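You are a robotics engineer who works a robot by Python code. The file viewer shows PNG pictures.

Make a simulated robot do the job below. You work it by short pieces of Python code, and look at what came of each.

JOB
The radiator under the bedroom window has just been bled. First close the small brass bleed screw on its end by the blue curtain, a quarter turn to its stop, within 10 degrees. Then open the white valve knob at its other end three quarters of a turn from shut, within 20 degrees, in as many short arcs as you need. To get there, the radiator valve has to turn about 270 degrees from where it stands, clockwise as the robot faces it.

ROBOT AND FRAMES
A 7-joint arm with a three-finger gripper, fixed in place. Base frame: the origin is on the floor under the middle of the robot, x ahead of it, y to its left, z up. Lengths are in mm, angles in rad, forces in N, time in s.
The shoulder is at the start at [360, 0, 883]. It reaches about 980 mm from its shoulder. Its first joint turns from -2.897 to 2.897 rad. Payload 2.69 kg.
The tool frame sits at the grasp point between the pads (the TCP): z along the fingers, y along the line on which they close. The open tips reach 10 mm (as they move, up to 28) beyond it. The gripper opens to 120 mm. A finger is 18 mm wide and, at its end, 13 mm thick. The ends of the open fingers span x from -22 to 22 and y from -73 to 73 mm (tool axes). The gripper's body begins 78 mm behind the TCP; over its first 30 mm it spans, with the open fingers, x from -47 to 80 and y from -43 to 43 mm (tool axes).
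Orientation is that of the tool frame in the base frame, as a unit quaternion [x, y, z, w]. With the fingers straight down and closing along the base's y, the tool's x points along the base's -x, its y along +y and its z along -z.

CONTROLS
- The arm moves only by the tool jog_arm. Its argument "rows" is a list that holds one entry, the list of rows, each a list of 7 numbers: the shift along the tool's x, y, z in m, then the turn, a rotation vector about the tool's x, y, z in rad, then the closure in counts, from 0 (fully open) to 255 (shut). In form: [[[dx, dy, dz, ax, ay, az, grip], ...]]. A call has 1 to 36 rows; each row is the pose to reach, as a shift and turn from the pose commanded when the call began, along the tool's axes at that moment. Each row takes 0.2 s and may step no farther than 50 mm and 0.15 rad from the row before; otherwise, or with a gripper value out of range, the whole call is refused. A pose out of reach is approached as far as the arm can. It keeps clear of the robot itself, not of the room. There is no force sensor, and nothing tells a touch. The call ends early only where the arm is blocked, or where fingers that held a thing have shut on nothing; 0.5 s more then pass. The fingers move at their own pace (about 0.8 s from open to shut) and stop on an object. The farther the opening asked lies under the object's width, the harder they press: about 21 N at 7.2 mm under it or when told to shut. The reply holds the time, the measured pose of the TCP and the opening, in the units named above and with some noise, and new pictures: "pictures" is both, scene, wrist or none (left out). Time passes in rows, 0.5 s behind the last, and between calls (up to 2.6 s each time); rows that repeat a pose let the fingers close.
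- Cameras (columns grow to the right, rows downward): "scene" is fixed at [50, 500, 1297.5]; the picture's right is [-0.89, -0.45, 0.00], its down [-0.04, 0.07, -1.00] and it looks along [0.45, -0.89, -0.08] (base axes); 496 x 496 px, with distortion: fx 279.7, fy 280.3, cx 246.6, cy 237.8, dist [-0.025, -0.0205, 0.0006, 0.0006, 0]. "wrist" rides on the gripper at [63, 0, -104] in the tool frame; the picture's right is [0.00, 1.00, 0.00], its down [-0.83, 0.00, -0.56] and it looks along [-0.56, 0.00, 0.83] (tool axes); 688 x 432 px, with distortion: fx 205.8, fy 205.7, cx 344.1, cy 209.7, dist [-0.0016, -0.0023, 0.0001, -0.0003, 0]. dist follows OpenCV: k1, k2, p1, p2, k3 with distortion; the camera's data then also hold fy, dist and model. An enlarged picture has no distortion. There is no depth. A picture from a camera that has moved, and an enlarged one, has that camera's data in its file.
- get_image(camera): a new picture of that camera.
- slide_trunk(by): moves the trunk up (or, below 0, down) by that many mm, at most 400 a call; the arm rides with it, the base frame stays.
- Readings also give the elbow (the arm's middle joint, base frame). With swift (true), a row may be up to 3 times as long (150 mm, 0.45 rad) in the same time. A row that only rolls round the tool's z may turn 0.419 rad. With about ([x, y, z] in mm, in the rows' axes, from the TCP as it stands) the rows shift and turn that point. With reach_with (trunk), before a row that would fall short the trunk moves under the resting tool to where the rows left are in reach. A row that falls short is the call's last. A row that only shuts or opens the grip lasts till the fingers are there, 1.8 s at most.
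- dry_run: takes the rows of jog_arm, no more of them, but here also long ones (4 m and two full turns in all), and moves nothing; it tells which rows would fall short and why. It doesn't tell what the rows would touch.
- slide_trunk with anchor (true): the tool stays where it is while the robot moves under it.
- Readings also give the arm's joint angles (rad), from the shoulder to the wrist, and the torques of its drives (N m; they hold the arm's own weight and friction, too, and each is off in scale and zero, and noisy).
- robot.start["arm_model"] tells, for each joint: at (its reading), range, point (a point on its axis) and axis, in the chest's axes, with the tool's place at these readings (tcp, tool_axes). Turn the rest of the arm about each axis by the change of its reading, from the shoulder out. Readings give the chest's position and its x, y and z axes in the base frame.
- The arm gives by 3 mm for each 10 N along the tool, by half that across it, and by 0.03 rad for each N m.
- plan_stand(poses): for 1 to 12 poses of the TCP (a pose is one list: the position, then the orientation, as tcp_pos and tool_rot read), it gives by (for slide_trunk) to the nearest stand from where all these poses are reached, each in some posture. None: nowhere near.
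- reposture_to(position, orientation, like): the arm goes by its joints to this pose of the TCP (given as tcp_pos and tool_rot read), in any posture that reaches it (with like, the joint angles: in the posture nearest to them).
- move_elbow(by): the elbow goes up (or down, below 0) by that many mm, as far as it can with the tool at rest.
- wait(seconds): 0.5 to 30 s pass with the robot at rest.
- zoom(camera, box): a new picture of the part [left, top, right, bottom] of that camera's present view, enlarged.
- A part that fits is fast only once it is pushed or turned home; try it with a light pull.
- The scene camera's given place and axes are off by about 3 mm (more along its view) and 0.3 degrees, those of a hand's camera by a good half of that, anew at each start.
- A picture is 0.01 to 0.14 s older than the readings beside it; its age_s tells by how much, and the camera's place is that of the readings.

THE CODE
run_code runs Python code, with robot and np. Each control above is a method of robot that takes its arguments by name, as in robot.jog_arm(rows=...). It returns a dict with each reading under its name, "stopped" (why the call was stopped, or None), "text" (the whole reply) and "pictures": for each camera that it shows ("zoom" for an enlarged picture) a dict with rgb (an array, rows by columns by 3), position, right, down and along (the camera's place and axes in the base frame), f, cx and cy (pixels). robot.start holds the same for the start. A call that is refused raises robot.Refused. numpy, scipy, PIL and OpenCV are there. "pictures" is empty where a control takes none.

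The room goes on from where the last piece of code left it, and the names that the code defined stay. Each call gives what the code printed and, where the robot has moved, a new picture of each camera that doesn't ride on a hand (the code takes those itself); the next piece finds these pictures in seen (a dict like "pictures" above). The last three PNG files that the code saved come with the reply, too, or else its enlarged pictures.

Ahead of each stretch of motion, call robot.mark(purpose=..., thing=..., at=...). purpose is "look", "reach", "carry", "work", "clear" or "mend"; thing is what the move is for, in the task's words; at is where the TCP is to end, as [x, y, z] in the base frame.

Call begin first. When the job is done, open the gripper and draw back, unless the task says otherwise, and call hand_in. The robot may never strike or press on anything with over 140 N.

Request:
begin()

```text
The code runs in /workdir/runs/start0.
time_s: 0.0
tcp_pos: [704.7, 17.4, 870.2]
tool_rot: [0.0, 1.0, 0.0, -0.001]
gripper_width: 120.0
joint angles: [-0.126, -0.005, -0.075, 2.187, 0.0, 0.96, 0.051]
joint torques: [0.61, -11.03, 0.33, -7.04, 0.08, -0.06, 0.04]
elbow: [393.5, 3.4, 1274.5]
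trunk travel left (down, up): [-179.0, 407.0]
chest position: [360.8, 0.3, 881.7]
chest axes: [[1.0, 0.0002, -0.0012], [-0.0002, 1.0, -0.0002], [0.0012, 0.0002, 1.0]]
at 0 s; pictures: scene
```

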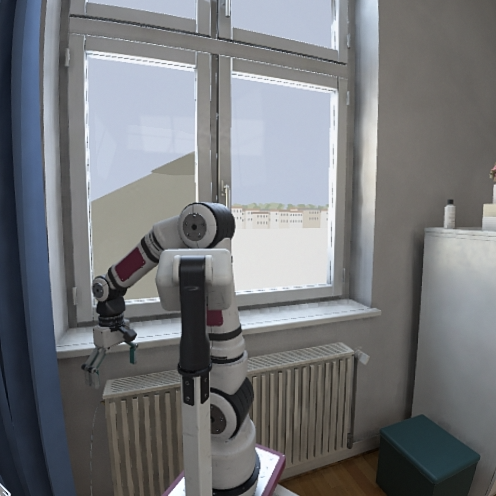

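```python
import json
from PIL import Image
print({k:v for k,v in robot.start.items() if k not in('pictures',)})
def show(p,name,scale=1):
    im=Image.fromarray(p['rgb'])
    if scale!=1: im=im.resize((int(im.width*scale),int(im.height*scale)),Image.LANCZOS)
    im.save(name)
def info(p): return {k:v for k,v in p.items() if k!='rgb'}
w0=robot.get_image(camera='wrist')['pictures']['wrist'];print(info(w0));show(w0,'w0.png',2)
z1=robot.zoom(camera='scene',box=[60,340,160,440])['pictures']['zoom'];print(info(z1));show(z1,'z1.png')
z2=robot.zoom(camera='scene',box=[315,315,400,400])['pictures']['zoom'];print(info(z2));show(z2,'z2.png')
```

```text
{'stopped': None, 'text': 'time_s: 0.0\ntcp_pos: [704.7, 17.4, 870.2]\ntool_rot: [0.0, 1.0, 0.0, -0.001]\ngripper_width: 120.0\njoint angles: [-0.126, -0.005, -0.075, 2.187, 0.0, 0.96, 0.051]\njoint torques: [0.61, -11.03, 0.33, -7.04, 0.08, -0.06, 0.04]\nelbow: [393.5, 3.4, 1274.5]\ntrunk travel left (down, up): [-179.0, 407.0]\nchest position: [360.8, 0.3, 881.7]\nchest axes: [[1.0, 0.0002, -0.0012], [-0.0002, 1.0, -0.0002], [0.0012, 0.0002, 1.0]]', 'time_s': 0.0, 'tcp_pos': [704.7, 17.4, 870.2], 'tool_rot': [0.0, 1.0, 0.0, -0.001], 'gripper_width': 120.0, 'joint angles': [-0.126, -0.005, -0.075, 2.187, 0.0, 0.96, 0.051], 'joint torques': [0.61, -11.03, 0.33, -7.04, 0.08, -0.06, 0.04], 'elbow': [393.5, 3.4, 1274.5], 'trunk travel left (down, up)': [-179.0, 407.0], 'chest position': [360.8, 0.3, 881.7], 'chest axes': [[1.0, 0.0002, -0.0012], [-0.0002, 1.0, -0.0002], [0.0012, 0.0002, 1.0]], 'arm_model': {'at': [-0.12479, -0.00593, -0.07435, 2.1876, -0.00052, 0.95976, 0.05044], 'range': [[-2.86234, 2.86234], [-1.46608, 2.05949], [-2.56563, 2.56563], [0.03491, 2.56563], [-2.86234, 2.86234], [-2.00713, 2.00713], [-3.00197, 3.00197]],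 'point': [[-0.8, -0.2, -156.1], [-1.0, -0.2, 1.7], [-1.8, -0.3, 119.3], [34.7, 1.4, 394.1], [147.9, 7.1, 362.0], [341.5, 17.0, 226.5], [341.6, 17.0, 156.5]], 'axis': [[0.0012, 0.0002, -1.0], [-0.1245, 0.9922, 0.0001], [-0.0071, -0.001, 1.0], [-0.0504, 0.9987, 0.0006], [0.8187, 0.0416, -0.5727], [-0.0507, 0.9987, 0.0002], [0.0013, 0.0002, -1.0]], 'slides': [False, False, False, False, False, False, False], 'tcp': [341.8, 17.0, -8.9], 'tool_axes': [[-1.0, -0.0002, -0.0013], [-0.0002, 1.0, 0.0002], [0.0013, 0.0002, -1.0]]}}
{'position': array([640.1,  16.8, 973.8]), 'right': array([-0.0058,  1.    ,  0.    ]), 'down': array([0.8317, 0.0048, 0.5553]), 'along': array([ 0.5553,  0.0032, -0.8317]), 'f': 205.8, 'cx': 344.1, 'cy': 209.7, 'fy': 205.7, 'dist': array([-0.0016, -0.0023,  0.0001, -0.0003,  0.    ]), 'model': 'radial', 'age_s': 0.036}
{'position': array([  50. ,  500. , 1297.5]), 'right': array([-0.8936, -0.4488,  0.    ]), 'down': array([-0.0373,  0.0743, -0.9965]), 'along': array([ 0.4473, -0.8905, -0.0831]), 'f': 1266.4, 'cx': 890.6, 'cy': -464.7, 'age_s': 0.023}
{'position': array([  50. ,  500. , 1297.5]), 'right': array([-0.8936, -0.4488,  0.    ]), 'down': array([-0.0373,  0.0743, -0.9965]), 'along': array([ 0.4473, -0.8905, -0.0831]), 'f': 1567.1, 'cx': -384.4, 'cy': -433.0, 'age_s': 0.023}
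at 0 s; pictures: w0.png, z1.png, z2.png
```

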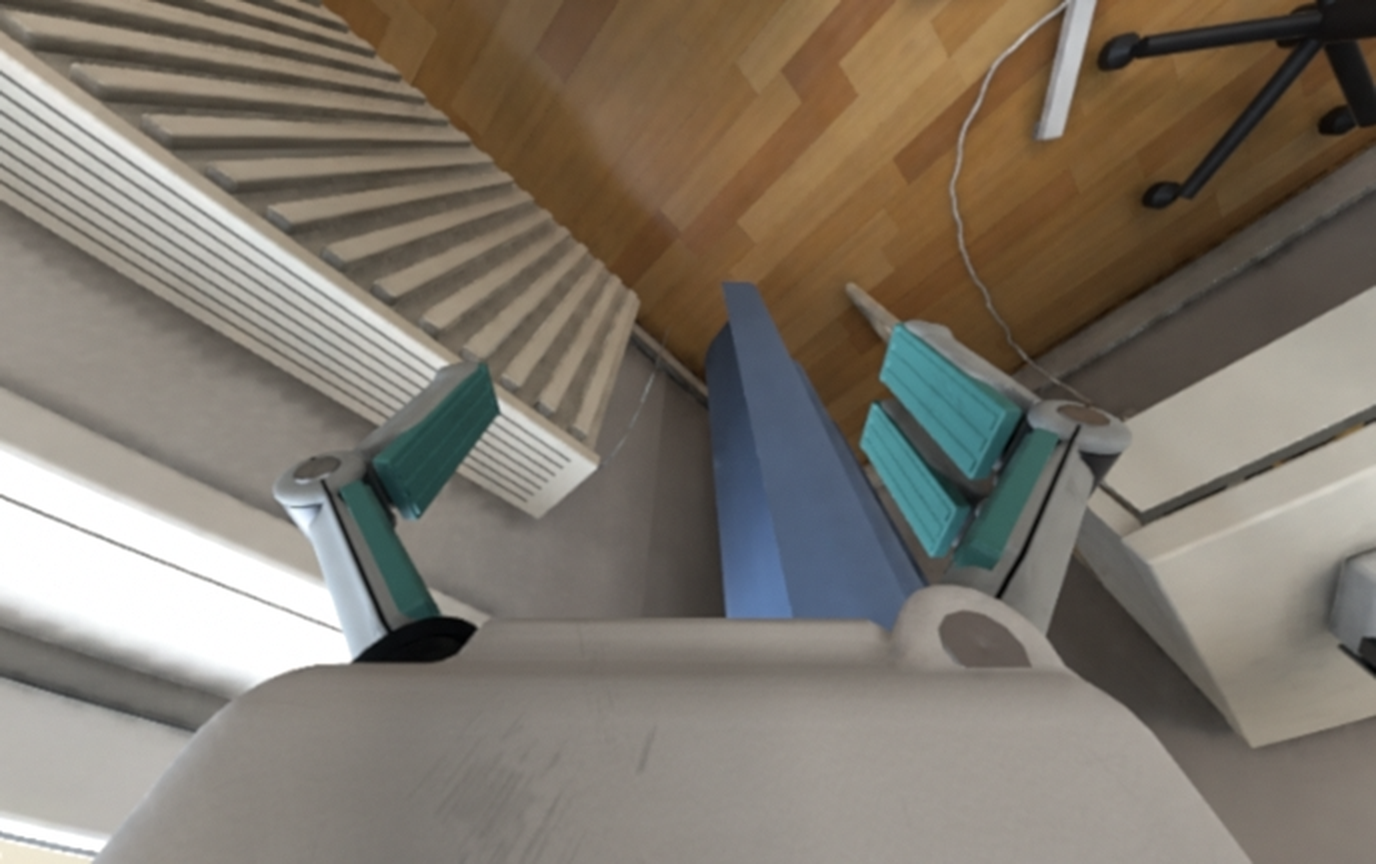

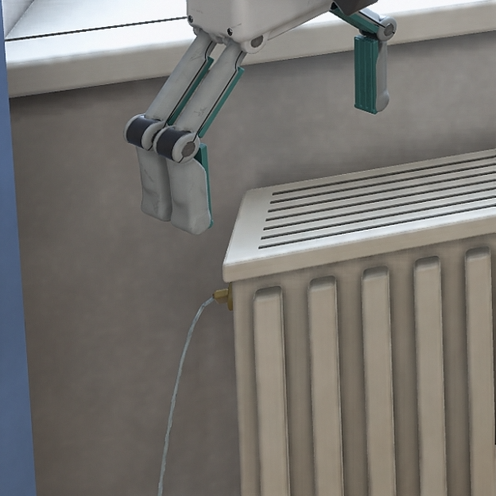

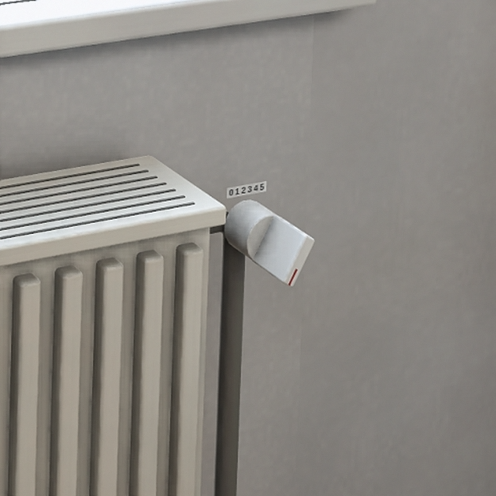

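```python
z3=robot.zoom(camera='scene',box=[90,385,120,415])['pictures']['zoom'];print(info(z3));show(z3,'z3.png',2)
z4=robot.zoom(camera='scene',box=[346,340,376,370])['pictures']['zoom'];print(info(z4));show(z4,'z4.png',2)
z5=robot.zoom(camera='wrist',box=[260,200,340,270])['pictures']['zoom'];print(info(z5));show(z5,'z5.png',2)
print(z5['rgb'].shape)
```

```text
{'position': array([  50. ,  500. , 1297.5]), 'right': array([-0.8936, -0.4488,  0.    ]), 'down': array([-0.0373,  0.0743, -0.9965]), 'along': array([ 0.4473, -0.8905, -0.0831]), 'f': 3282.9, 'cx': 1953.4, 'cy': -1698.6, 'age_s': 0.023}
{'position': array([  50. ,  500. , 1297.5]), 'right': array([-0.8936, -0.4488,  0.    ]), 'down': array([-0.0373,  0.0743, -0.9965]), 'along': array([ 0.4473, -0.8905, -0.0831]), 'f': 3282.9, 'cx': -1109.1, 'cy': -1139.0, 'age_s': 0.023}
{'position': array([640.1,  16.8, 973.8]), 'right': array([-0.0058,  1.    ,  0.    ]), 'down': array([0.8317, 0.0048, 0.5553]), 'along': array([ 0.5553,  0.0032, -0.8317]), 'f': 1273.0, 'cx': 616.6, 'cy': 59.8, 'age_s': 0.036}
(433, 688, 3)
at 0 s; pictures: z3.png, z4.png, z5.png
```

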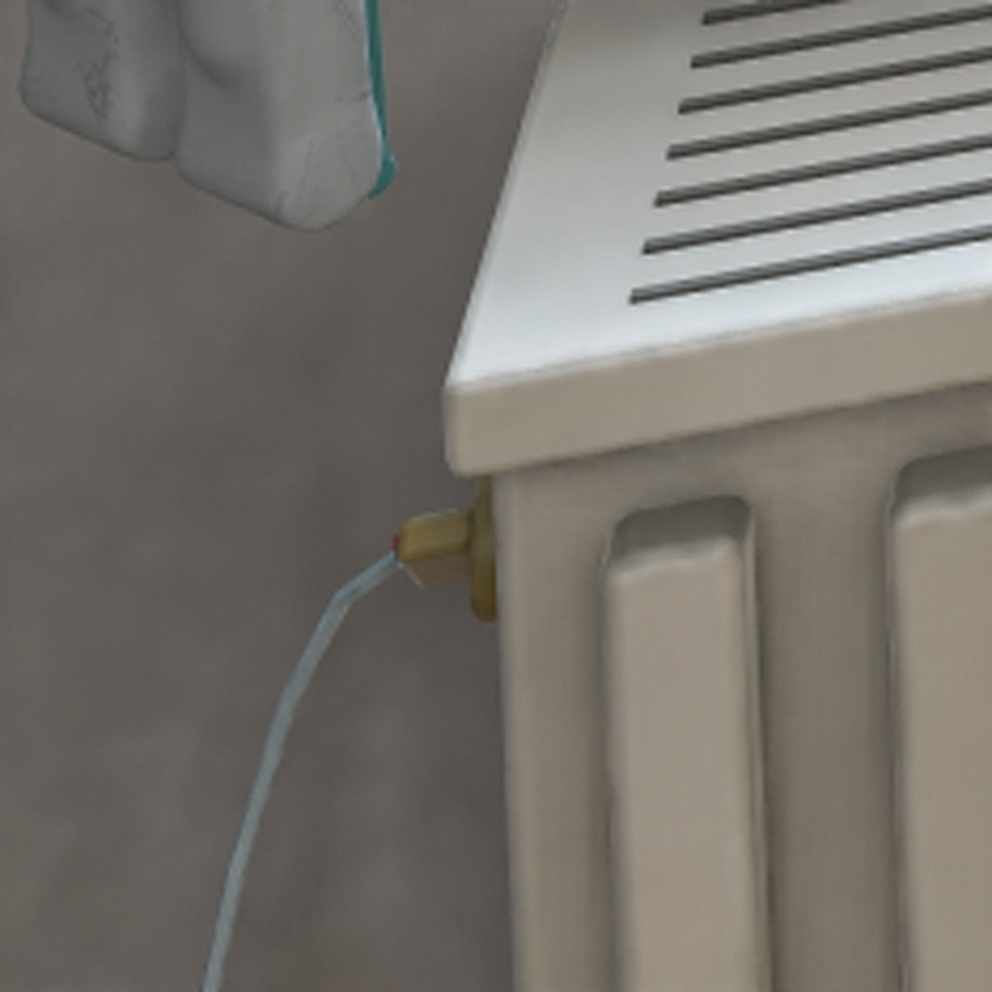

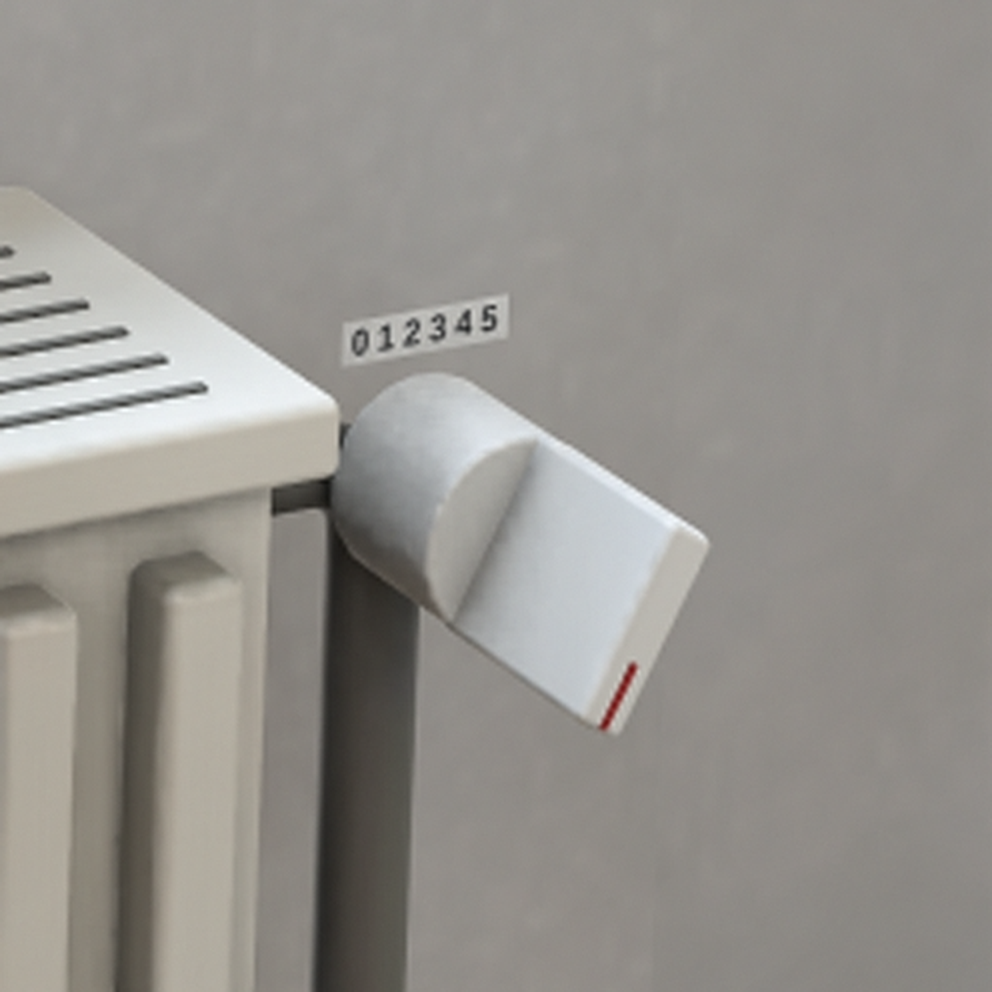

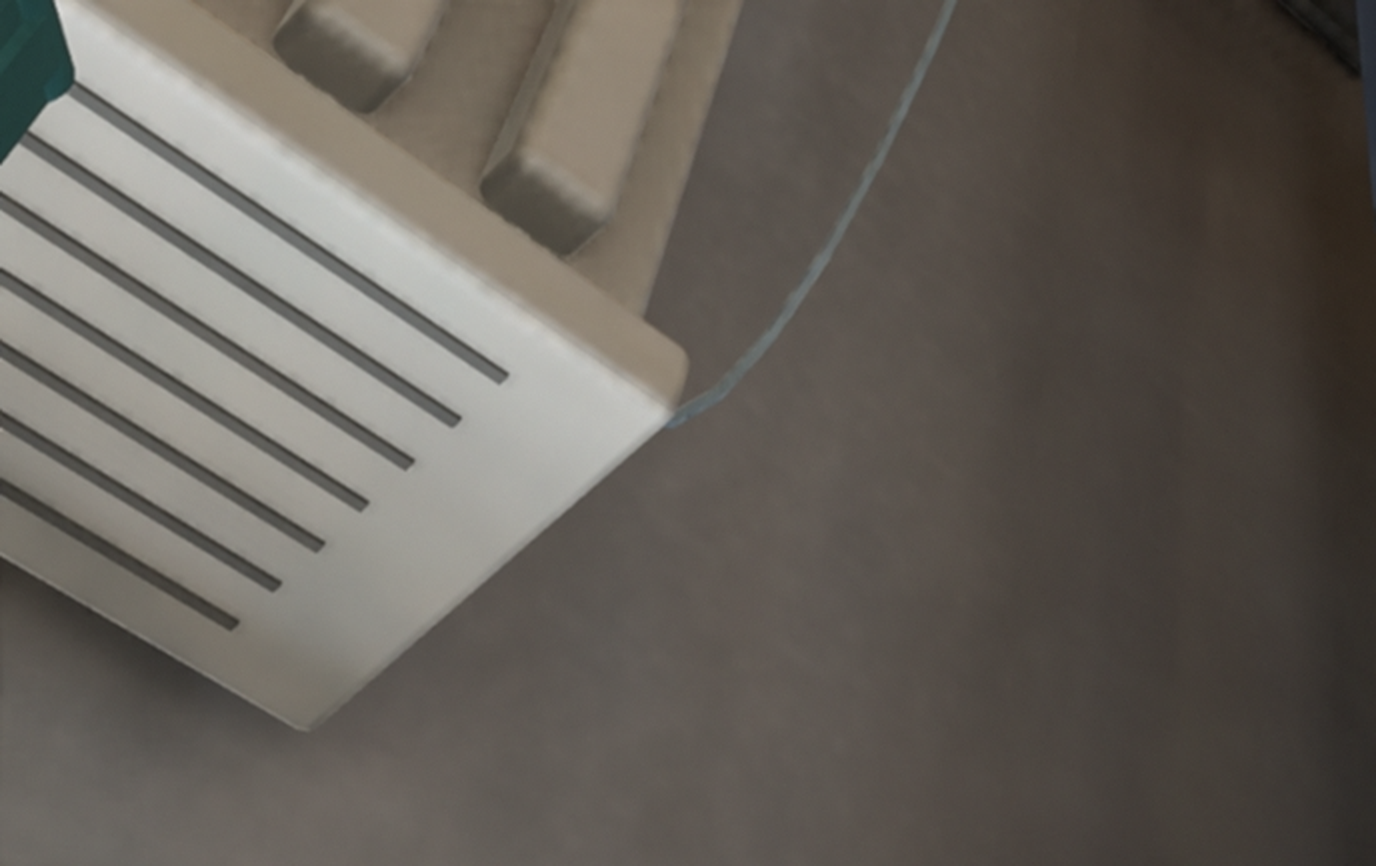

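```python
from scipy.spatial.transform import Rotation as Rot
import cv2
np.set_printoptions(precision=3,suppress=True,linewidth=150)
def ray(p,u,v,s=1):
    u=(u+.5)/s-.5; v=(v+.5)/s-.5
    if 'dist' in p:
        K=np.array([[p['f'],0,p['cx']],[0,p.get('fy',p['f']),p['cy']],[0,0,1]])
        x,y=cv2.undistortPoints(np.array([[[u,v]]],float),K,np.array(p['dist'],float))[0,0]
    else:
        x=(u-p['cx'])/p['f'];y=(v-p['cy'])/p['f']
    d=x*np.array(p['right'])+y*np.array(p['down'])+np.array(p['along'])
    return np.array(p['position'],float),d/np.linalg.norm(d)
def tri(*rs):
    A=np.zeros((3,3));b=np.zeros(3)
    for o,d in rs:
        M=np.eye(3)-np.outer(d,d);A+=M;b+=M@o
    x=np.linalg.solve(A,b)
    return x,[round(float(np.linalg.norm(np.cross(x-o,d))),2) for o,d in rs]
def plane(r,p0,n):
    o,d=r;return o+d*((np.array(p0)-o)@n)/(d@n)
def proj(p,X,s=1):
    X=np.array(X,float)-p['position']
    x=X@p['right']/(X@p['along']);y=X@p['down']/(X@p['along'])
    if 'dist' in p:
        k1,k2,p1,p2,k3=p['dist'];r2=x*x+y*y;k=1+k1*r2+k2*r2*r2
        x,y=x*k+2*p1*x*y+p2*(r2+2*x*x),y*k+p1*(r2+2*y*y)+2*p2*x*y
    return (np.array([p['f']*x+p['cx'],p.get('fy',p['f'])*y+p['cy']]).T+.5)*s-.5
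a=[(630,297),(643,247),(655,201),(667,153),(679,108),(692,63),(703,19),(447,385),(452,472)]
b=[(505,378),(457,422),(410,465),(365,507),(321,547),(277,586),(235,625),(672,415),(688,355)]
for p,q in zip(a,b): print(tri(ray(z3,*p,2),ray(z5,*q,2)))
print(tri(ray(z1,246,190),ray(z5,307,730,2)))
s0=robot.start['pictures']['scene'];show(s0,'s0.png',3)
```

```text
(array([870.767, -86.151, 693.118]), [1.42, 1.42])
(array([878.595, -94.136, 693.531]), [1.44, 1.44])
(array([ 887.185, -102.513,  693.045]), [1.48, 1.48])
(array([ 894.807, -110.277,  693.676]), [1.49, 1.49])
(array([ 902.619, -118.201,  693.848]), [1.52, 1.52])
(array([ 910.211, -126.169,  694.211]), [1.55, 1.55])
(array([ 917.941, -133.97 ,  694.617]), [1.56, 1.56])
(array([878.94 , -63.581, 691.406]), [1.33, 1.33])
(array([878.294, -63.409, 678.722]), [1.19, 1.19])
(array([ 938.353, -126.132,  696.836]), [1.38, 1.38])
at 0 s; pictures: s0.png
```

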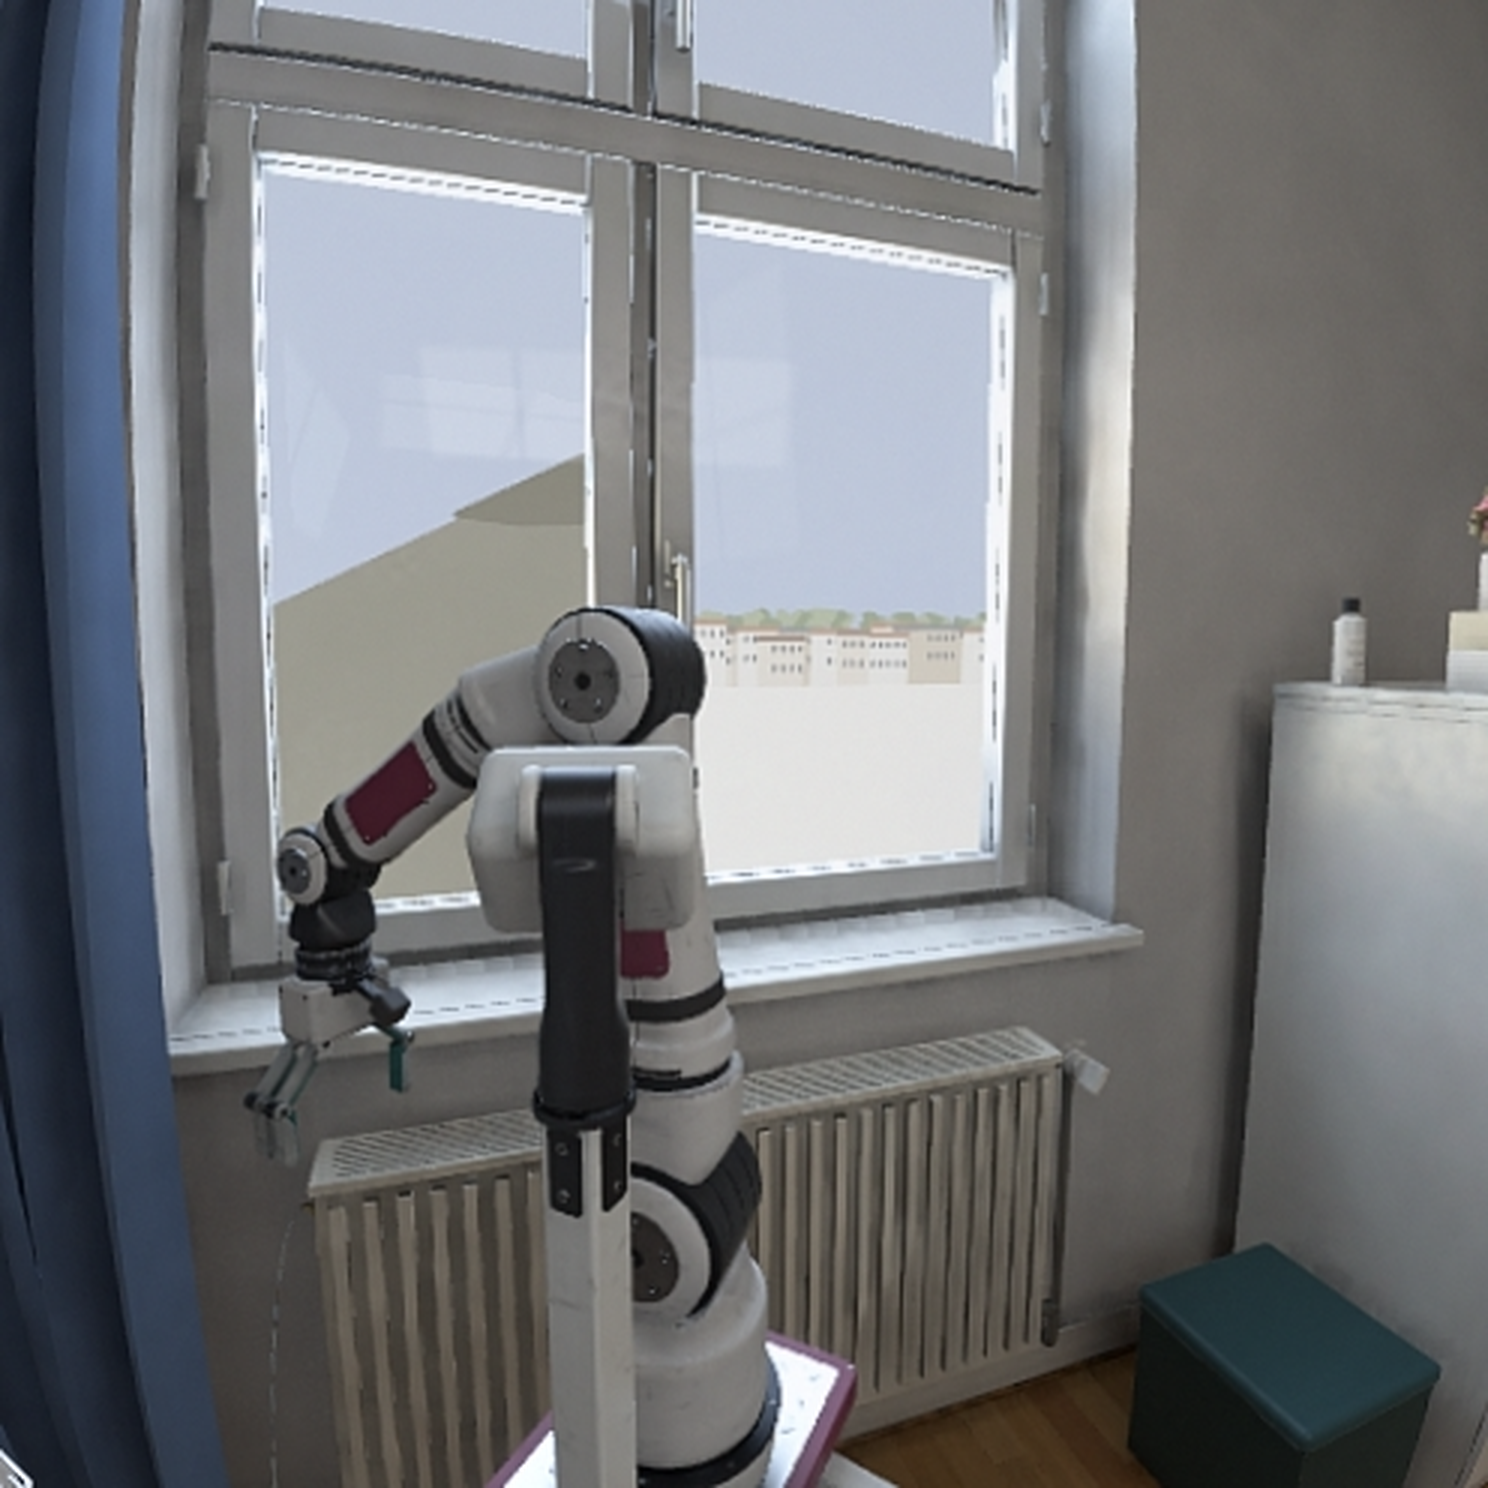

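```python
Z=np.array([0,0,1.])
A=plane(ray(z3,447,385,2),[0,0,693.5],Z);B=plane(ray(z4,338,402,2),[0,0,693.5],Z)
A2=plane(ray(z1,246,190),[0,0,693.5],Z);B2=plane(ray(z4,22,186,2),[0,0,693.5],Z)
print(A,B,A2,B2,np.linalg.norm(A-B),(A-B)/np.linalg.norm(A-B))
Aw=plane(ray(w0,598,465,2),[0,0,693.5],Z);Bw=plane(ray(w0,0,50,2),[0,0,693.5],Z);print(Aw,Bw,(Aw-Bw)/np.linalg.norm(Aw-Bw))
U=(A-B)/np.linalg.norm(A-B); N=np.cross(Z,U); print(U,N)
O=np.array([878.9,-63.5,0])
def loc(X): X=np.array(X)-O; return np.array([X@U,X@N,X@Z]).T
def glob(l): return O+l[0]*U+l[1]*N+l[2]*Z
print('back corner',loc(A2))
for nn in (-20,-30,-44): print('screw tip',nn,loc(plane(ray(z3,408,553,2),glob([0,nn,0]),N)),loc(plane(ray(z3,485,550,2),glob([0,nn,0]),N)))
# stream bend
x,e=tri(ray(z3,343,598,2),ray(z5,722,392,2));print(loc(x),e)
z6=robot.zoom(camera='wrist',box=[290,110,500,320])['pictures']['zoom'];show(z6,'z6.png',2)
z7=robot.zoom(camera='scene',box=[0,316,180,496])['pictures']['zoom'];show(z7,'z7.png',2)
```

```text
[874.352 -61.83  693.5  ] [ 153.899 -776.233  693.5  ] [ 941.32  -129.624  693.5  ] [ 219.816 -842.467  693.5  ] 1014.6054924166185 [0.71  0.704 0.   ]
[875.641 -61.965 693.5  ] [ 595.651 -344.726  693.5  ] [0.704 0.711 0.   ]
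[0.71  0.704 0.   ] [-0.704  0.71   0.   ]
back corner [ -2.236 -90.904 693.5  ]
screw tip -20 [  8.647 -20.    654.33 ] [ -1.223 -20.    652.576]
screw tip -30 [ 10.644 -30.    647.922] [  0.676 -30.    646.151]
screw tip -44 [ 13.44  -44.    638.952] [  3.334 -44.    637.156]
[ 20.046 -25.604 646.822] [1.96, 1.96]
at 0 s; pictures: z6.png, z7.png
```

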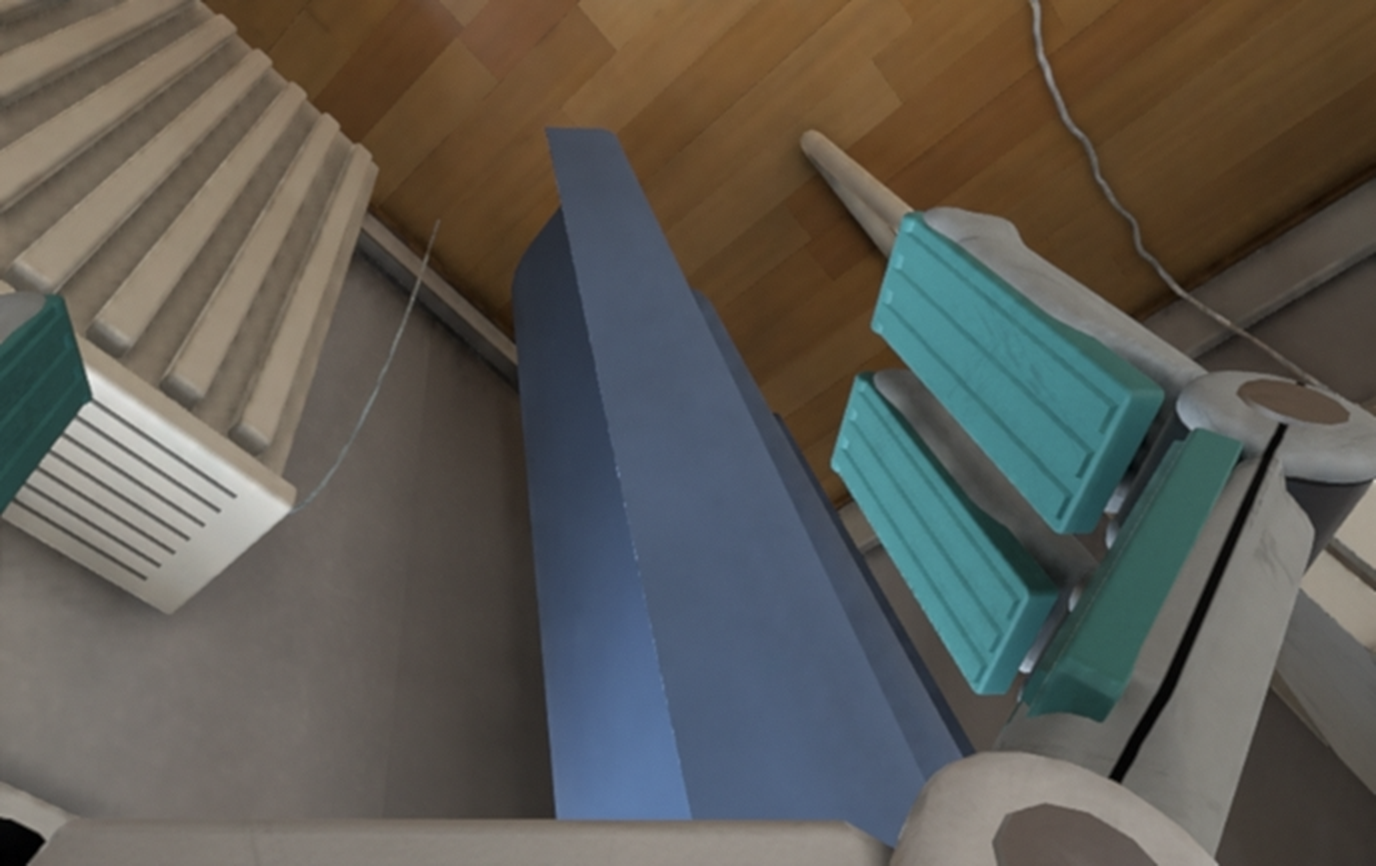

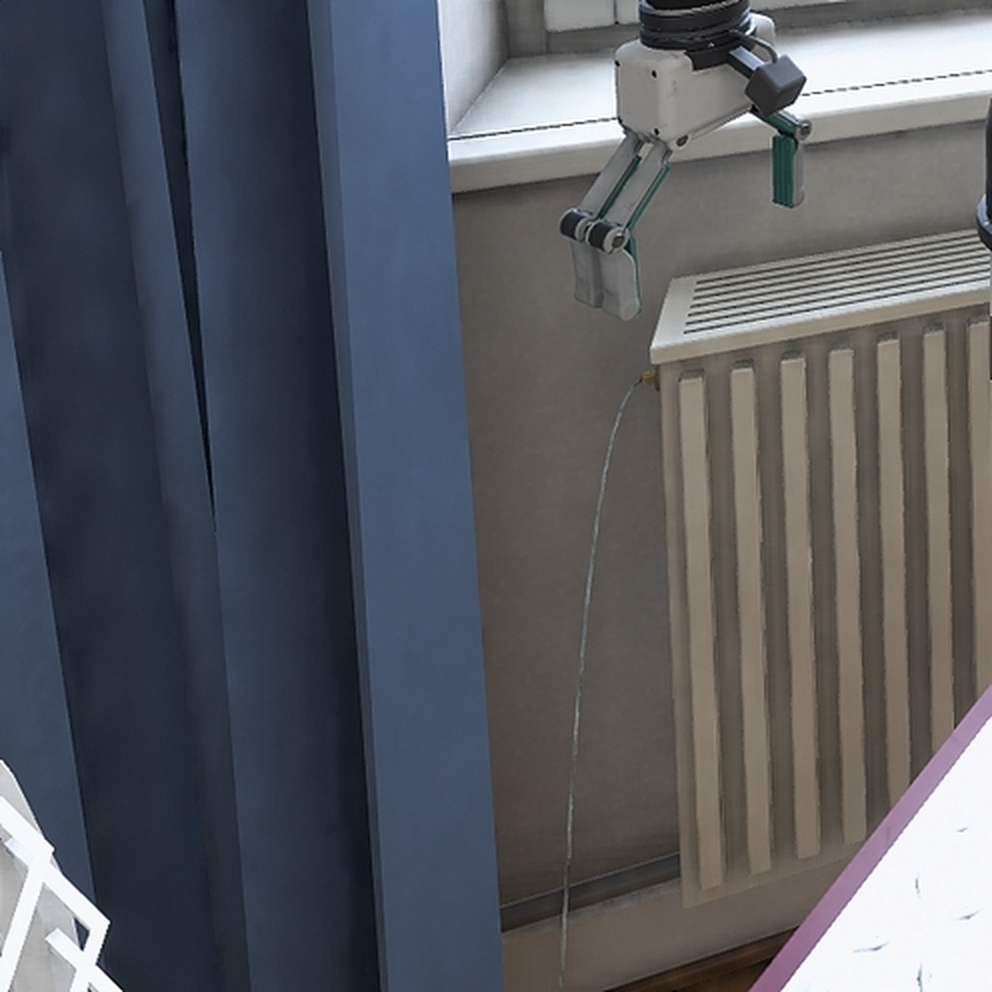

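```python
def az(p,u,v,s):
    o,d=ray(p,u,v,s);return o[:2],d[:2]/np.linalg.norm(d[:2])
W={'left':[(516,290),(555,818)],'fold':[(548,128),(690,818)],'right':[(612,130),(920,780)],'r2':[(705,295),(955,750)],'r3':[(780,415),(970,750)]}
S={'right':[(440,0),(503,990)],'e1':[(328,0),(385,990)],'e2':[(305,0),(375,990)],'e3':[(178,0),(250,990)]}
for k,v in W.items(): print(k,[np.degrees(np.arctan2(*az(z6,*q,2)[1][::-1])) for q in v])
for k,v in S.items(): print(k,[np.degrees(np.arctan2(*az(z7,*q,2)[1][::-1])) for q in v])
for k,v in W.items():
  for k2,v2 in S.items():
    o1,d1=az(z6,*v[1],2);o2,d2=az(z7,*v2[0],2)
    t=np.linalg.solve(np.c_[d1,-d2],o2-o1);X=o1+t[0]*d1
    print(k,k2,X,loc([*X,0])[:2])
print('curtain bottom on floor', [loc(plane(ray(z6,*q,2),[0,0,zz],Z)) for q in[(548,128),(612,130),(516,280)] for zz in (0,30)])
print('skirting', [loc(plane(ray(z6,*q,2),[0,0,0],Z)) for q in[(372,210),(515,345)]])
print('stream end', loc(plane(ray(z6,438,222,2),[0,0,0],Z)))
print('shoulder',loc([360,0,883]),'tcp',loc([704.7,17.4,870]),'scene',loc([50,500,1297]))
# sill front edge: line along U; intersect planes
def lineU(r1,r2):
    a=[(loc(o),loc(o+d)-loc(o)) for o,d in (r1,r2)]
    t=np.linalg.solve(np.c_[a[0][1][1:],-a[1][1][1:]],a[1][0][1:]-a[0][0][1:]);return a[0][0]+t[0]*a[0][1],a[1][0]+t[1]*a[1][1]
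print('sill lower',lineU(ray(z7,460,190,2),ray(w0,240,497,2)))
print('sill upper',lineU(ray(z7,460,160,2),ray(w0,240,545,2)))
```

```text
left [np.float64(6.235504930004209), np.float64(5.78458325167123)]
fold [np.float64(17.03307112845224), np.float64(15.047847475110311)]
right [np.float64(30.012565966786667), np.float64(30.00564079781058)]
r2 [np.float64(31.69968307126377), np.float64(32.76072287555656)]
r3 [np.float64(32.934892539163414), np.float64(33.568753893439585)]
right [np.float64(-27.3657628911717), np.float64(-27.48090518943723)]
e1 [np.float64(-23.86475090657389), np.float64(-23.520206201598402)]
e2 [np.float64(-23.186136243264244), np.float64(-23.20382756889044)]
e3 [np.float64(-19.672460929489358), np.float64(-19.488086341876087)]
left right [927.334  45.898] [111.421  43.578]
left e1 [1048.661   58.189] [206.228 -33.123]
left e2 [1075.228   60.88 ] [226.987 -49.918]
left e3 [1233.442   76.908] [ 350.618 -149.938]
fold right [866.143  77.57 ] [ 90.272 109.154]
fold e1 [952.421 100.766] [167.869  64.874]
fold e2 [970.659 105.669] [184.271  55.515]
fold e3 [1074.732  133.648] [277.873   2.103]
right right [802.435 110.545] [ 68.252 177.427]
right e1 [857.907 142.579] [130.198 161.115]
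right e2 [869.224 149.115] [142.835 157.787]
right e3 [931.262 184.94 ] [212.113 139.544]
r2 right [793.206 115.322] [ 65.062 187.317]
r2 e1 [844.668 148.436] [124.921 174.596]
r2 e2 [855.114 155.158] [137.071 172.014]
r2 e3 [912.063 191.804] [203.313 157.937]
r3 right [790.597 116.672] [ 64.16  190.112]
r3 e1 [840.945 150.083] [123.437 178.386]
r3 e2 [851.151 156.856] [135.452 176.01 ]
r3 e3 [906.702 193.721] [200.856 163.072]
curtain bottom on floor [array([131.205,  96.801,   0.   ]), array([123.681, 100.755,  30.   ]), array([183.612, 147.088,   0.   ]), array([174.473, 149.493,  30.   ]), array([242.894, -56.81 ,   0.   ]), array([231.929, -48.123,  30.   ])]
skirting [array([  55.867, -117.522,    0.   ]), array([ 310.109, -121.275,    0.   ])]
stream end [121.479 -71.997   0.   ]
shoulder [-323.75   410.457  883.   ] tcp [-66.733 180.103 870.   ] scene [-191.816  983.775 1297.   ]
sill lower (array([135.306, -47.982, 818.656]), array([-168.106,  -47.982,  818.656]))
sill upper (array([115.296,  11.607, 868.991]), array([-142.912,   11.607,  868.991]))
at 0 s; pictures: none, as the robot has not moved
```

```python
from scipy.optimize import least_squares
from scipy.spatial.transform import Slerp
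AM=robot.start['arm_model'];Q0=np.array(AM['at']);RG=np.array(AM['range']);PT=np.array(AM['point']);AX=np.array(AM['axis']);AX/=np.linalg.norm(AX,axis=1)[:,None]
last=robot.start
def fk(q,chest=None):
    c=np.array(last['chest position'] if chest is None else chest);C=np.array(last['chest axes']).T
    R=np.eye(3);t=np.zeros(3);pts=[]
    for i in range(7):
        pts.append(R@PT[i]+t)
        Ri=Rot.from_rotvec(AX[i]*(q[i]-Q0[i])).as_matrix()
        t=R@(PT[i]-Ri@PT[i])+t;R=R@Ri
    return c+C@(R@np.array(AM['tcp'])+t),C@R@np.array(AM['tool_axes']).T,c+np.array(pts)@C.T
def ik(p,R,q0,chest=None,w=3):
    def f(q):
        a,b,_=fk(q,chest);return np.r_[a-p,300*Rot.from_matrix(b@R.T).as_rotvec(),w*(q-q0)]
    s=least_squares(f,np.clip(q0,RG[:,0]+1e-3,RG[:,1]-1e-3),bounds=(RG[:,0],RG[:,1]));return s.x,np.linalg.norm(s.fun[:6])
def RA(th,al):
    th,al=np.radians([th,al]);r=np.cos(th)*N+np.sin(th)*Z
    z=-(np.cos(al)*r+np.sin(al)*U);x=-np.cos(al)*U+np.sin(al)*r
    return np.c_[x,np.cross(z,x),z]
cmdP=np.array(last['tcp_pos']);cmdR=Rot.from_quat(last['tool_rot']).as_matrix()
def mkrows(poses):
    return [[*(cmdR.T@(p-cmdP)/1000),*Rot.from_matrix(cmdR.T@R).as_rotvec(),float(g)] for p,R,g in poses]
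def tolist(rows): return [[[float(x) for x in r[:6]]+[int(round(r[6]))] for r in rows]]
q=np.array(last['joint angles'])
S=glob([20,-35,645])
ps=[(glob([22,70,670]),RA(45,2),180)]+[(S-RA(t,3)[:,2]*22,RA(t,3),180) for t in (45,30,15,0,-15,-30,-45,-55)]
for dz in (0,-100,-170):
  q=np.array(last['joint angles']);ch=np.array(last['chest position'])+[0,0,dz];print(dz)
  for p,R,g in ps:
    q,e=ik(p,R,q,ch);P=fk(q,ch)[2];print(q,round(e,2),'elbow',loc(P[3]).round(),'wrist',loc(P[5]).round())
print(robot.dry_run(rows=tolist(mkrows(ps)))['text'])
# stream plane
for a_,b_ in [((343,598),(722,392))]:pass
sc=[(z3,(343,598)),(z3,(285,710)),(z3,(212,985)),(z7,(596,530)),(z7,(580,680)),(z7,(569,850)),(z7,(563,960))]
wr=[(z5,(722,392)),(z5,(790,305)),(z5,(870,175)),(z5,(948,5)),(z6,(380,385)),(z6,(410,305)),(z6,(438,222))]
for nn in (-25,-30,-35,-45):
    print(nn);print(np.array([loc(plane(ray(p,*u,2),glob([0,nn,0]),N))[[0,2]] for p,u in sc]).round().T);print(np.array([loc(plane(ray(p,*u,2),glob([0,nn,0]),N))[[0,2]] for p,u in wr]).round().T)
```

```text
0
[-0.255  0.677  0.081  2.228 -1.741  0.765  1.188] 0.21 elbow [ -84.  275. 1165.] wrist [ 30. 236. 836.]
[-0.137  0.751  0.01   2.063 -1.786  0.666  1.057] 0.01 elbow [ -87.  233. 1144.] wrist [ 33. 147. 827.]
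[-0.238  0.862 -0.018  2.105 -1.966  0.96   1.361] 0.04 elbow [ -48.  243. 1109.] wrist [ 33. 188. 774.]
[-0.34   1.018 -0.072  2.079 -1.989  1.235  1.54 ] 0.02 elbow [  -5.  257. 1057.] wrist [ 33. 213. 712.]
[-0.415  1.196 -0.13   1.99  -1.938  1.472  1.652] 0.02 elbow [ 28. 271. 992.] wrist [ 33. 222. 645.]
[-0.456  1.376 -0.191  1.845 -1.862  1.676  1.715] 0.01 elbow [ 45. 279. 922.] wrist [ 33. 213. 578.]
[-0.461  1.55  -0.259  1.654 -1.791  1.857  1.733] 0.02 elbow [ 46. 278. 854.] wrist [ 33. 188. 516.]
[-0.448  1.719 -0.359  1.423 -1.725  2.007  1.712] 0.02 elbow [ 33. 273. 790.] wrist [ 33. 147. 463.]
[-0.495  1.87  -0.549  1.245 -1.572  2.007  1.677] 0.03 elbow [ 21. 289. 737.] wrist [ 33. 112. 434.]
-100
[-0.406  0.426 -0.096  2.225 -1.418  0.677  0.804] 0.18 elbow [-142.  335. 1125.] wrist [ 30. 236. 836.]
[-0.269  0.53  -0.152  2.068 -1.45   0.576  0.682] 0.02 elbow [-125.  292. 1103.] wrist [ 33. 147. 827.]
[-0.358  0.618 -0.162  2.151 -1.808  0.823  1.142] 0.06 elbow [ -91.  299. 1081.] wrist [ 34. 188. 774.]
[-0.444  0.765 -0.197  2.173 -1.927  1.103  1.401] 0.03 elbow [ -44.  305. 1040.] wrist [ 33. 213. 712.]
[-0.512  0.948 -0.248  2.132 -1.926  1.356  1.57 ] 0.02 elbow [  2. 311. 982.] wrist [ 33. 222. 645.]
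[-0.548  1.14  -0.303  2.032 -1.868  1.573  1.68 ] 0.01 elbow [ 35. 314. 914.] wrist [ 33. 213. 578.]
[-0.551  1.324 -0.364  1.884 -1.792  1.763  1.742] 0.01 elbow [ 52. 309. 844.] wrist [ 33. 188. 516.]
[-0.523  1.491 -0.436  1.699 -1.723  1.935  1.764] 0.01 elbow [ 53. 294. 780.] wrist [ 33. 147. 463.]
[-0.517  1.608 -0.528  1.557 -1.653  2.007  1.761] 0.01 elbow [ 48. 290. 736.] wrist [ 33. 112. 434.]
-170
[-0.404  0.276 -0.091  2.177 -1.207  0.739  0.514] 0.12 elbow [-191.  354. 1080.] wrist [ 30. 236. 836.]
[-0.264  0.393 -0.144  2.027 -1.223  0.63   0.385] 0.02 elbow [-165.  314. 1061.] wrist [ 33. 147. 827.]
[-0.362  0.457 -0.166  2.137 -1.665  0.806  0.904] 0.07 elbow [-137.  321. 1049.] wrist [ 34. 188. 774.]
[-0.438  0.584 -0.192  2.194 -1.876  1.073  1.226] 0.03 elbow [ -93.  320. 1020.] wrist [ 33. 213. 712.]
[-0.5    0.757 -0.24   2.188 -1.943  1.34   1.438] 0.02 elbow [-41. 320. 973.] wrist [ 33. 222. 645.]
[-0.535  0.95  -0.299  2.123 -1.928  1.575  1.587] 0.02 elbow [  4. 317. 911.] wrist [ 33. 213. 578.]
[-0.539  1.139 -0.361  2.004 -1.875  1.776  1.686] 0.01 elbow [ 33. 308. 845.] wrist [ 33. 188. 516.]
[-0.513  1.309 -0.429  1.844 -1.813  1.953  1.742] 0.01 elbow [ 46. 293. 781.] wrist [ 33. 147. 463.]
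[-0.525  1.434 -0.535  1.718 -1.731  2.007  1.769] 0.01 elbow [ 51. 292. 734.] wrist [ 33. 112. 434.]
every row is in reach
-25
[[ 18.  26.  37.  49.  66.  80.  88.]
 [646. 631. 592. 532. 407. 262. 167.]]
[[ 21.  30.  41.  52.  51.  65.  84.]
 [649. 617. 566. 489. 505. 368. 154.]]
-30
[[ 19.  27.  38.  50.  67.  81.  90.]
 [643. 628. 588. 528. 402. 257. 161.]]
[[ 24.  33.  44.  55.  54.  69.  88.]
 [642. 610. 558. 480. 495. 356. 138.]]
-35
[[ 20.  28.  40.  51.  68.  82.  91.]
 [640. 624. 585. 524. 398. 252. 155.]]
[[ 27.  36.  47.  58.  57.  72.  92.]
 [636. 603. 550. 470. 486. 344. 121.]]
-45
[[ 22.  31.  42.  54.  71.  85.  94.]
 [633. 618. 578. 517. 389. 241. 144.]]
[[ 32.  41.  53.  65.  64.  79. 100.]
 [623. 589. 534. 451. 467. 320.  88.]]
at 0 s; pictures: scene
```

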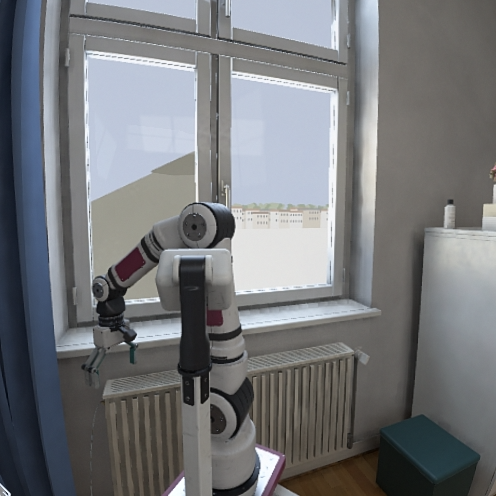

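```python
for zz in (200,400,600,800,1000): 
    X=plane(ray(z7,108,920,2),[0,0,zz],Z);print(zz,X,loc(X),proj(w0,X,2))
for uv in [(1048,138),(1080,0),(1118,52),(1160,195),(850,287)]: print(uv,plane(ray(w0,*uv,2),[0,0,10],Z),loc(plane(ray(w0,*uv,2),[0,0,10],Z)))
z8=robot.zoom(camera='wrist',box=[400,0,688,180])['pictures']['zoom'];show(z8,'z8.png',2)
z9=robot.zoom(camera='scene',box=[0,436,60,496])['pictures']['zoom'];show(z9,'z9.png')
```

```text
200 [1291.968  145.77   200.   ] [ 440.663 -142.25   200.   ] [739.914 466.144]
400 [1065.641  210.322  400.   ] [325.405  62.948 400.   ] [798.773 440.762]
600 [839.314 274.874 600.   ] [210.147 268.146 600.   ] [938.708 380.375]
800 [612.988 339.426 800.   ] [ 94.888 473.345 800.   ] [1580.434   95.389]
1000 [ 386.661  403.979 1000.   ] [ -20.37   678.543 1000.   ] [-173.971  850.996]
(1048, 138) [621.548 714.011  10.   ] [364.72  733.303  10.   ]
(1080, 0) [427.155 676.32   10.   ] [200.145 843.415  10.   ]
(1118, 52) [492.643 779.128  10.   ] [319.036 870.306  10.   ]
(1160, 195) [715.762 996.623  10.   ] [630.611 867.643  10.   ]
(850, 287) [910.863 392.264  10.   ] [343.608 301.124  10.   ]
at 0 s; pictures: z8.png, z9.png
```

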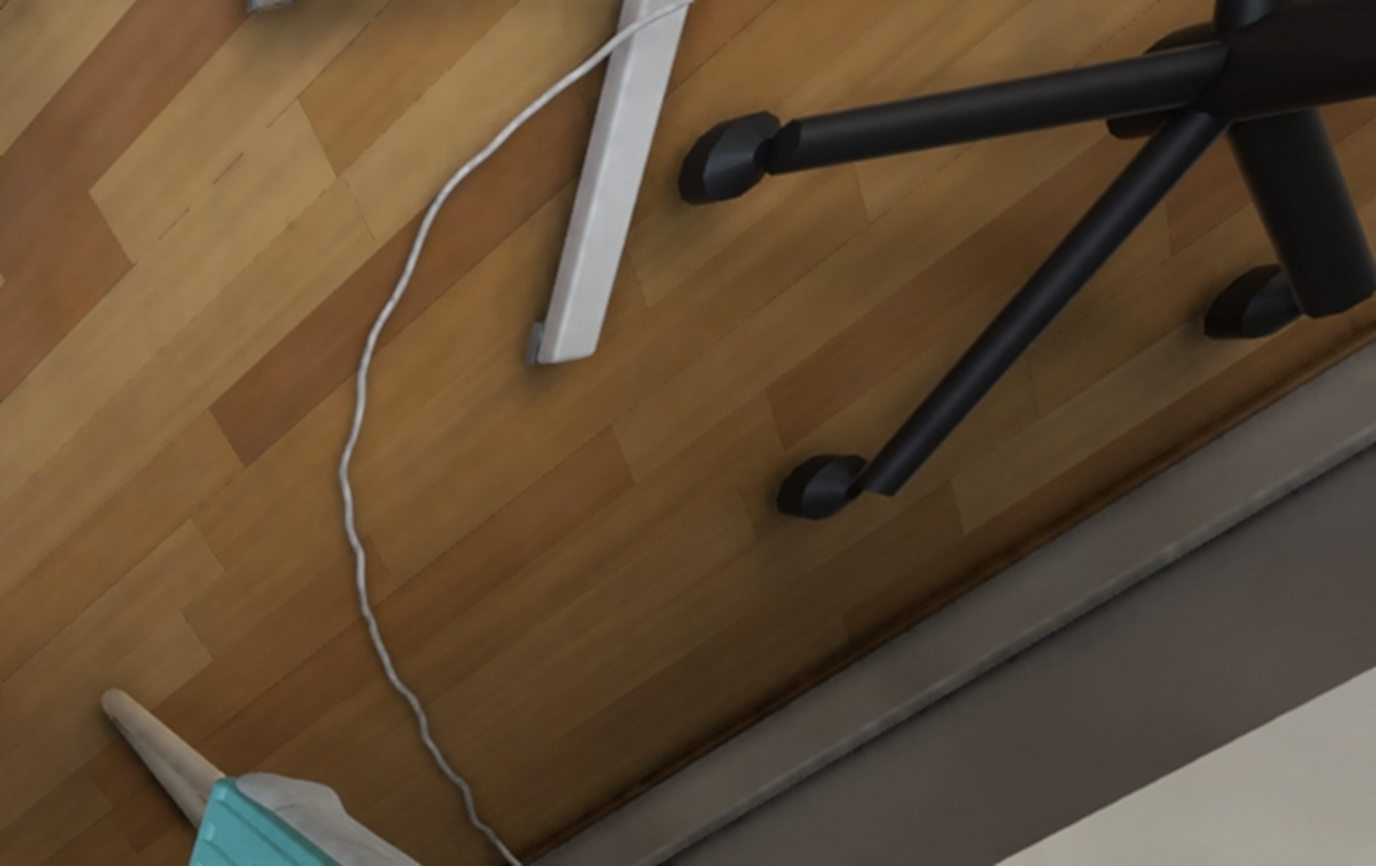

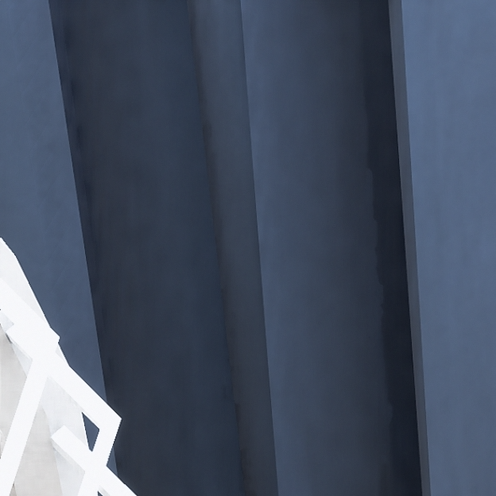

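```python
cmdG=0
def seg(p0,R0,p1,R1,g0,g1,n,ease=True):
    sl=Slerp([0,1],Rot.from_matrix([R0,R1]));out=[]
    for i in range(1,n+1):
        t=i/n;s=t*t*(3-2*t) if ease else t
        out.append((p0+(p1-p0)*s,sl(s).as_matrix(),g0+(g1-g0)*min(1,t*1.3)))
    return out
def run(poses,pictures='none',**kw):
    global cmdP,cmdR,cmdG,last
    r=robot.jog_arm(rows=tolist(mkrows(poses)),pictures=pictures,**kw);last=r
    cmdP,cmdR,cmdG=poses[-1]
    Rm=Rot.from_quat(r['tool_rot']).as_matrix()
    print('stopped',r['stopped'],'t',r['time_s'],'loc',loc(r['tcp_pos']),'err(tool)',cmdR.T@(r['tcp_pos']-cmdP),np.degrees(Rot.from_matrix(cmdR.T@Rm).as_rotvec()),'w',r['gripper_width'])
    print(' q',r['joint angles'],'tau',r['joint torques'],'elbow',loc(r['elbow']).round(),r['chest position'])
    if r['stopped']: print(r['text'])
    return r
P1=glob([22,70,672])
robot.mark(purpose='reach',thing='brass bleed screw',at=P1.tolist())
r=run(seg(cmdP,cmdR,P1,RA(45,1),0,180,12),pictures='wrist')
w1=r['pictures']['wrist'];show(w1,'w1.png',2)
def zoomat(cam,p,X,hw,name,s=2):
    u,v=proj(p,X);hh=hw*(432/688 if cam=='wrist' else 1)
    z=robot.zoom(camera=cam,box=[int(round(x)) for x in (u-hw,v-hh,u+hw,v+hh)])['pictures']['zoom'];show(z,name,s);return z
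y1=zoomat('wrist',w1,glob([5,-28,655]),50,'y1.png')
```

```text
stopped None t 3.4 loc [ 19.783  70.936 673.3  ] err(tool) [ 2.244 -0.257 -1.542] [-0.066  0.118 -0.068] w 35.1
 q [-0.644, 0.691, -0.379, 2.255, -1.747, 0.489, 1.297] tau [0.96, -20.81, -2.66, -3.24, -0.13, 0.98, 0.02] elbow [ -55.  357. 1162.] [360.9, 0.5, 881.7]
at 3 s; pictures: scene, w1.png, y1.png
```

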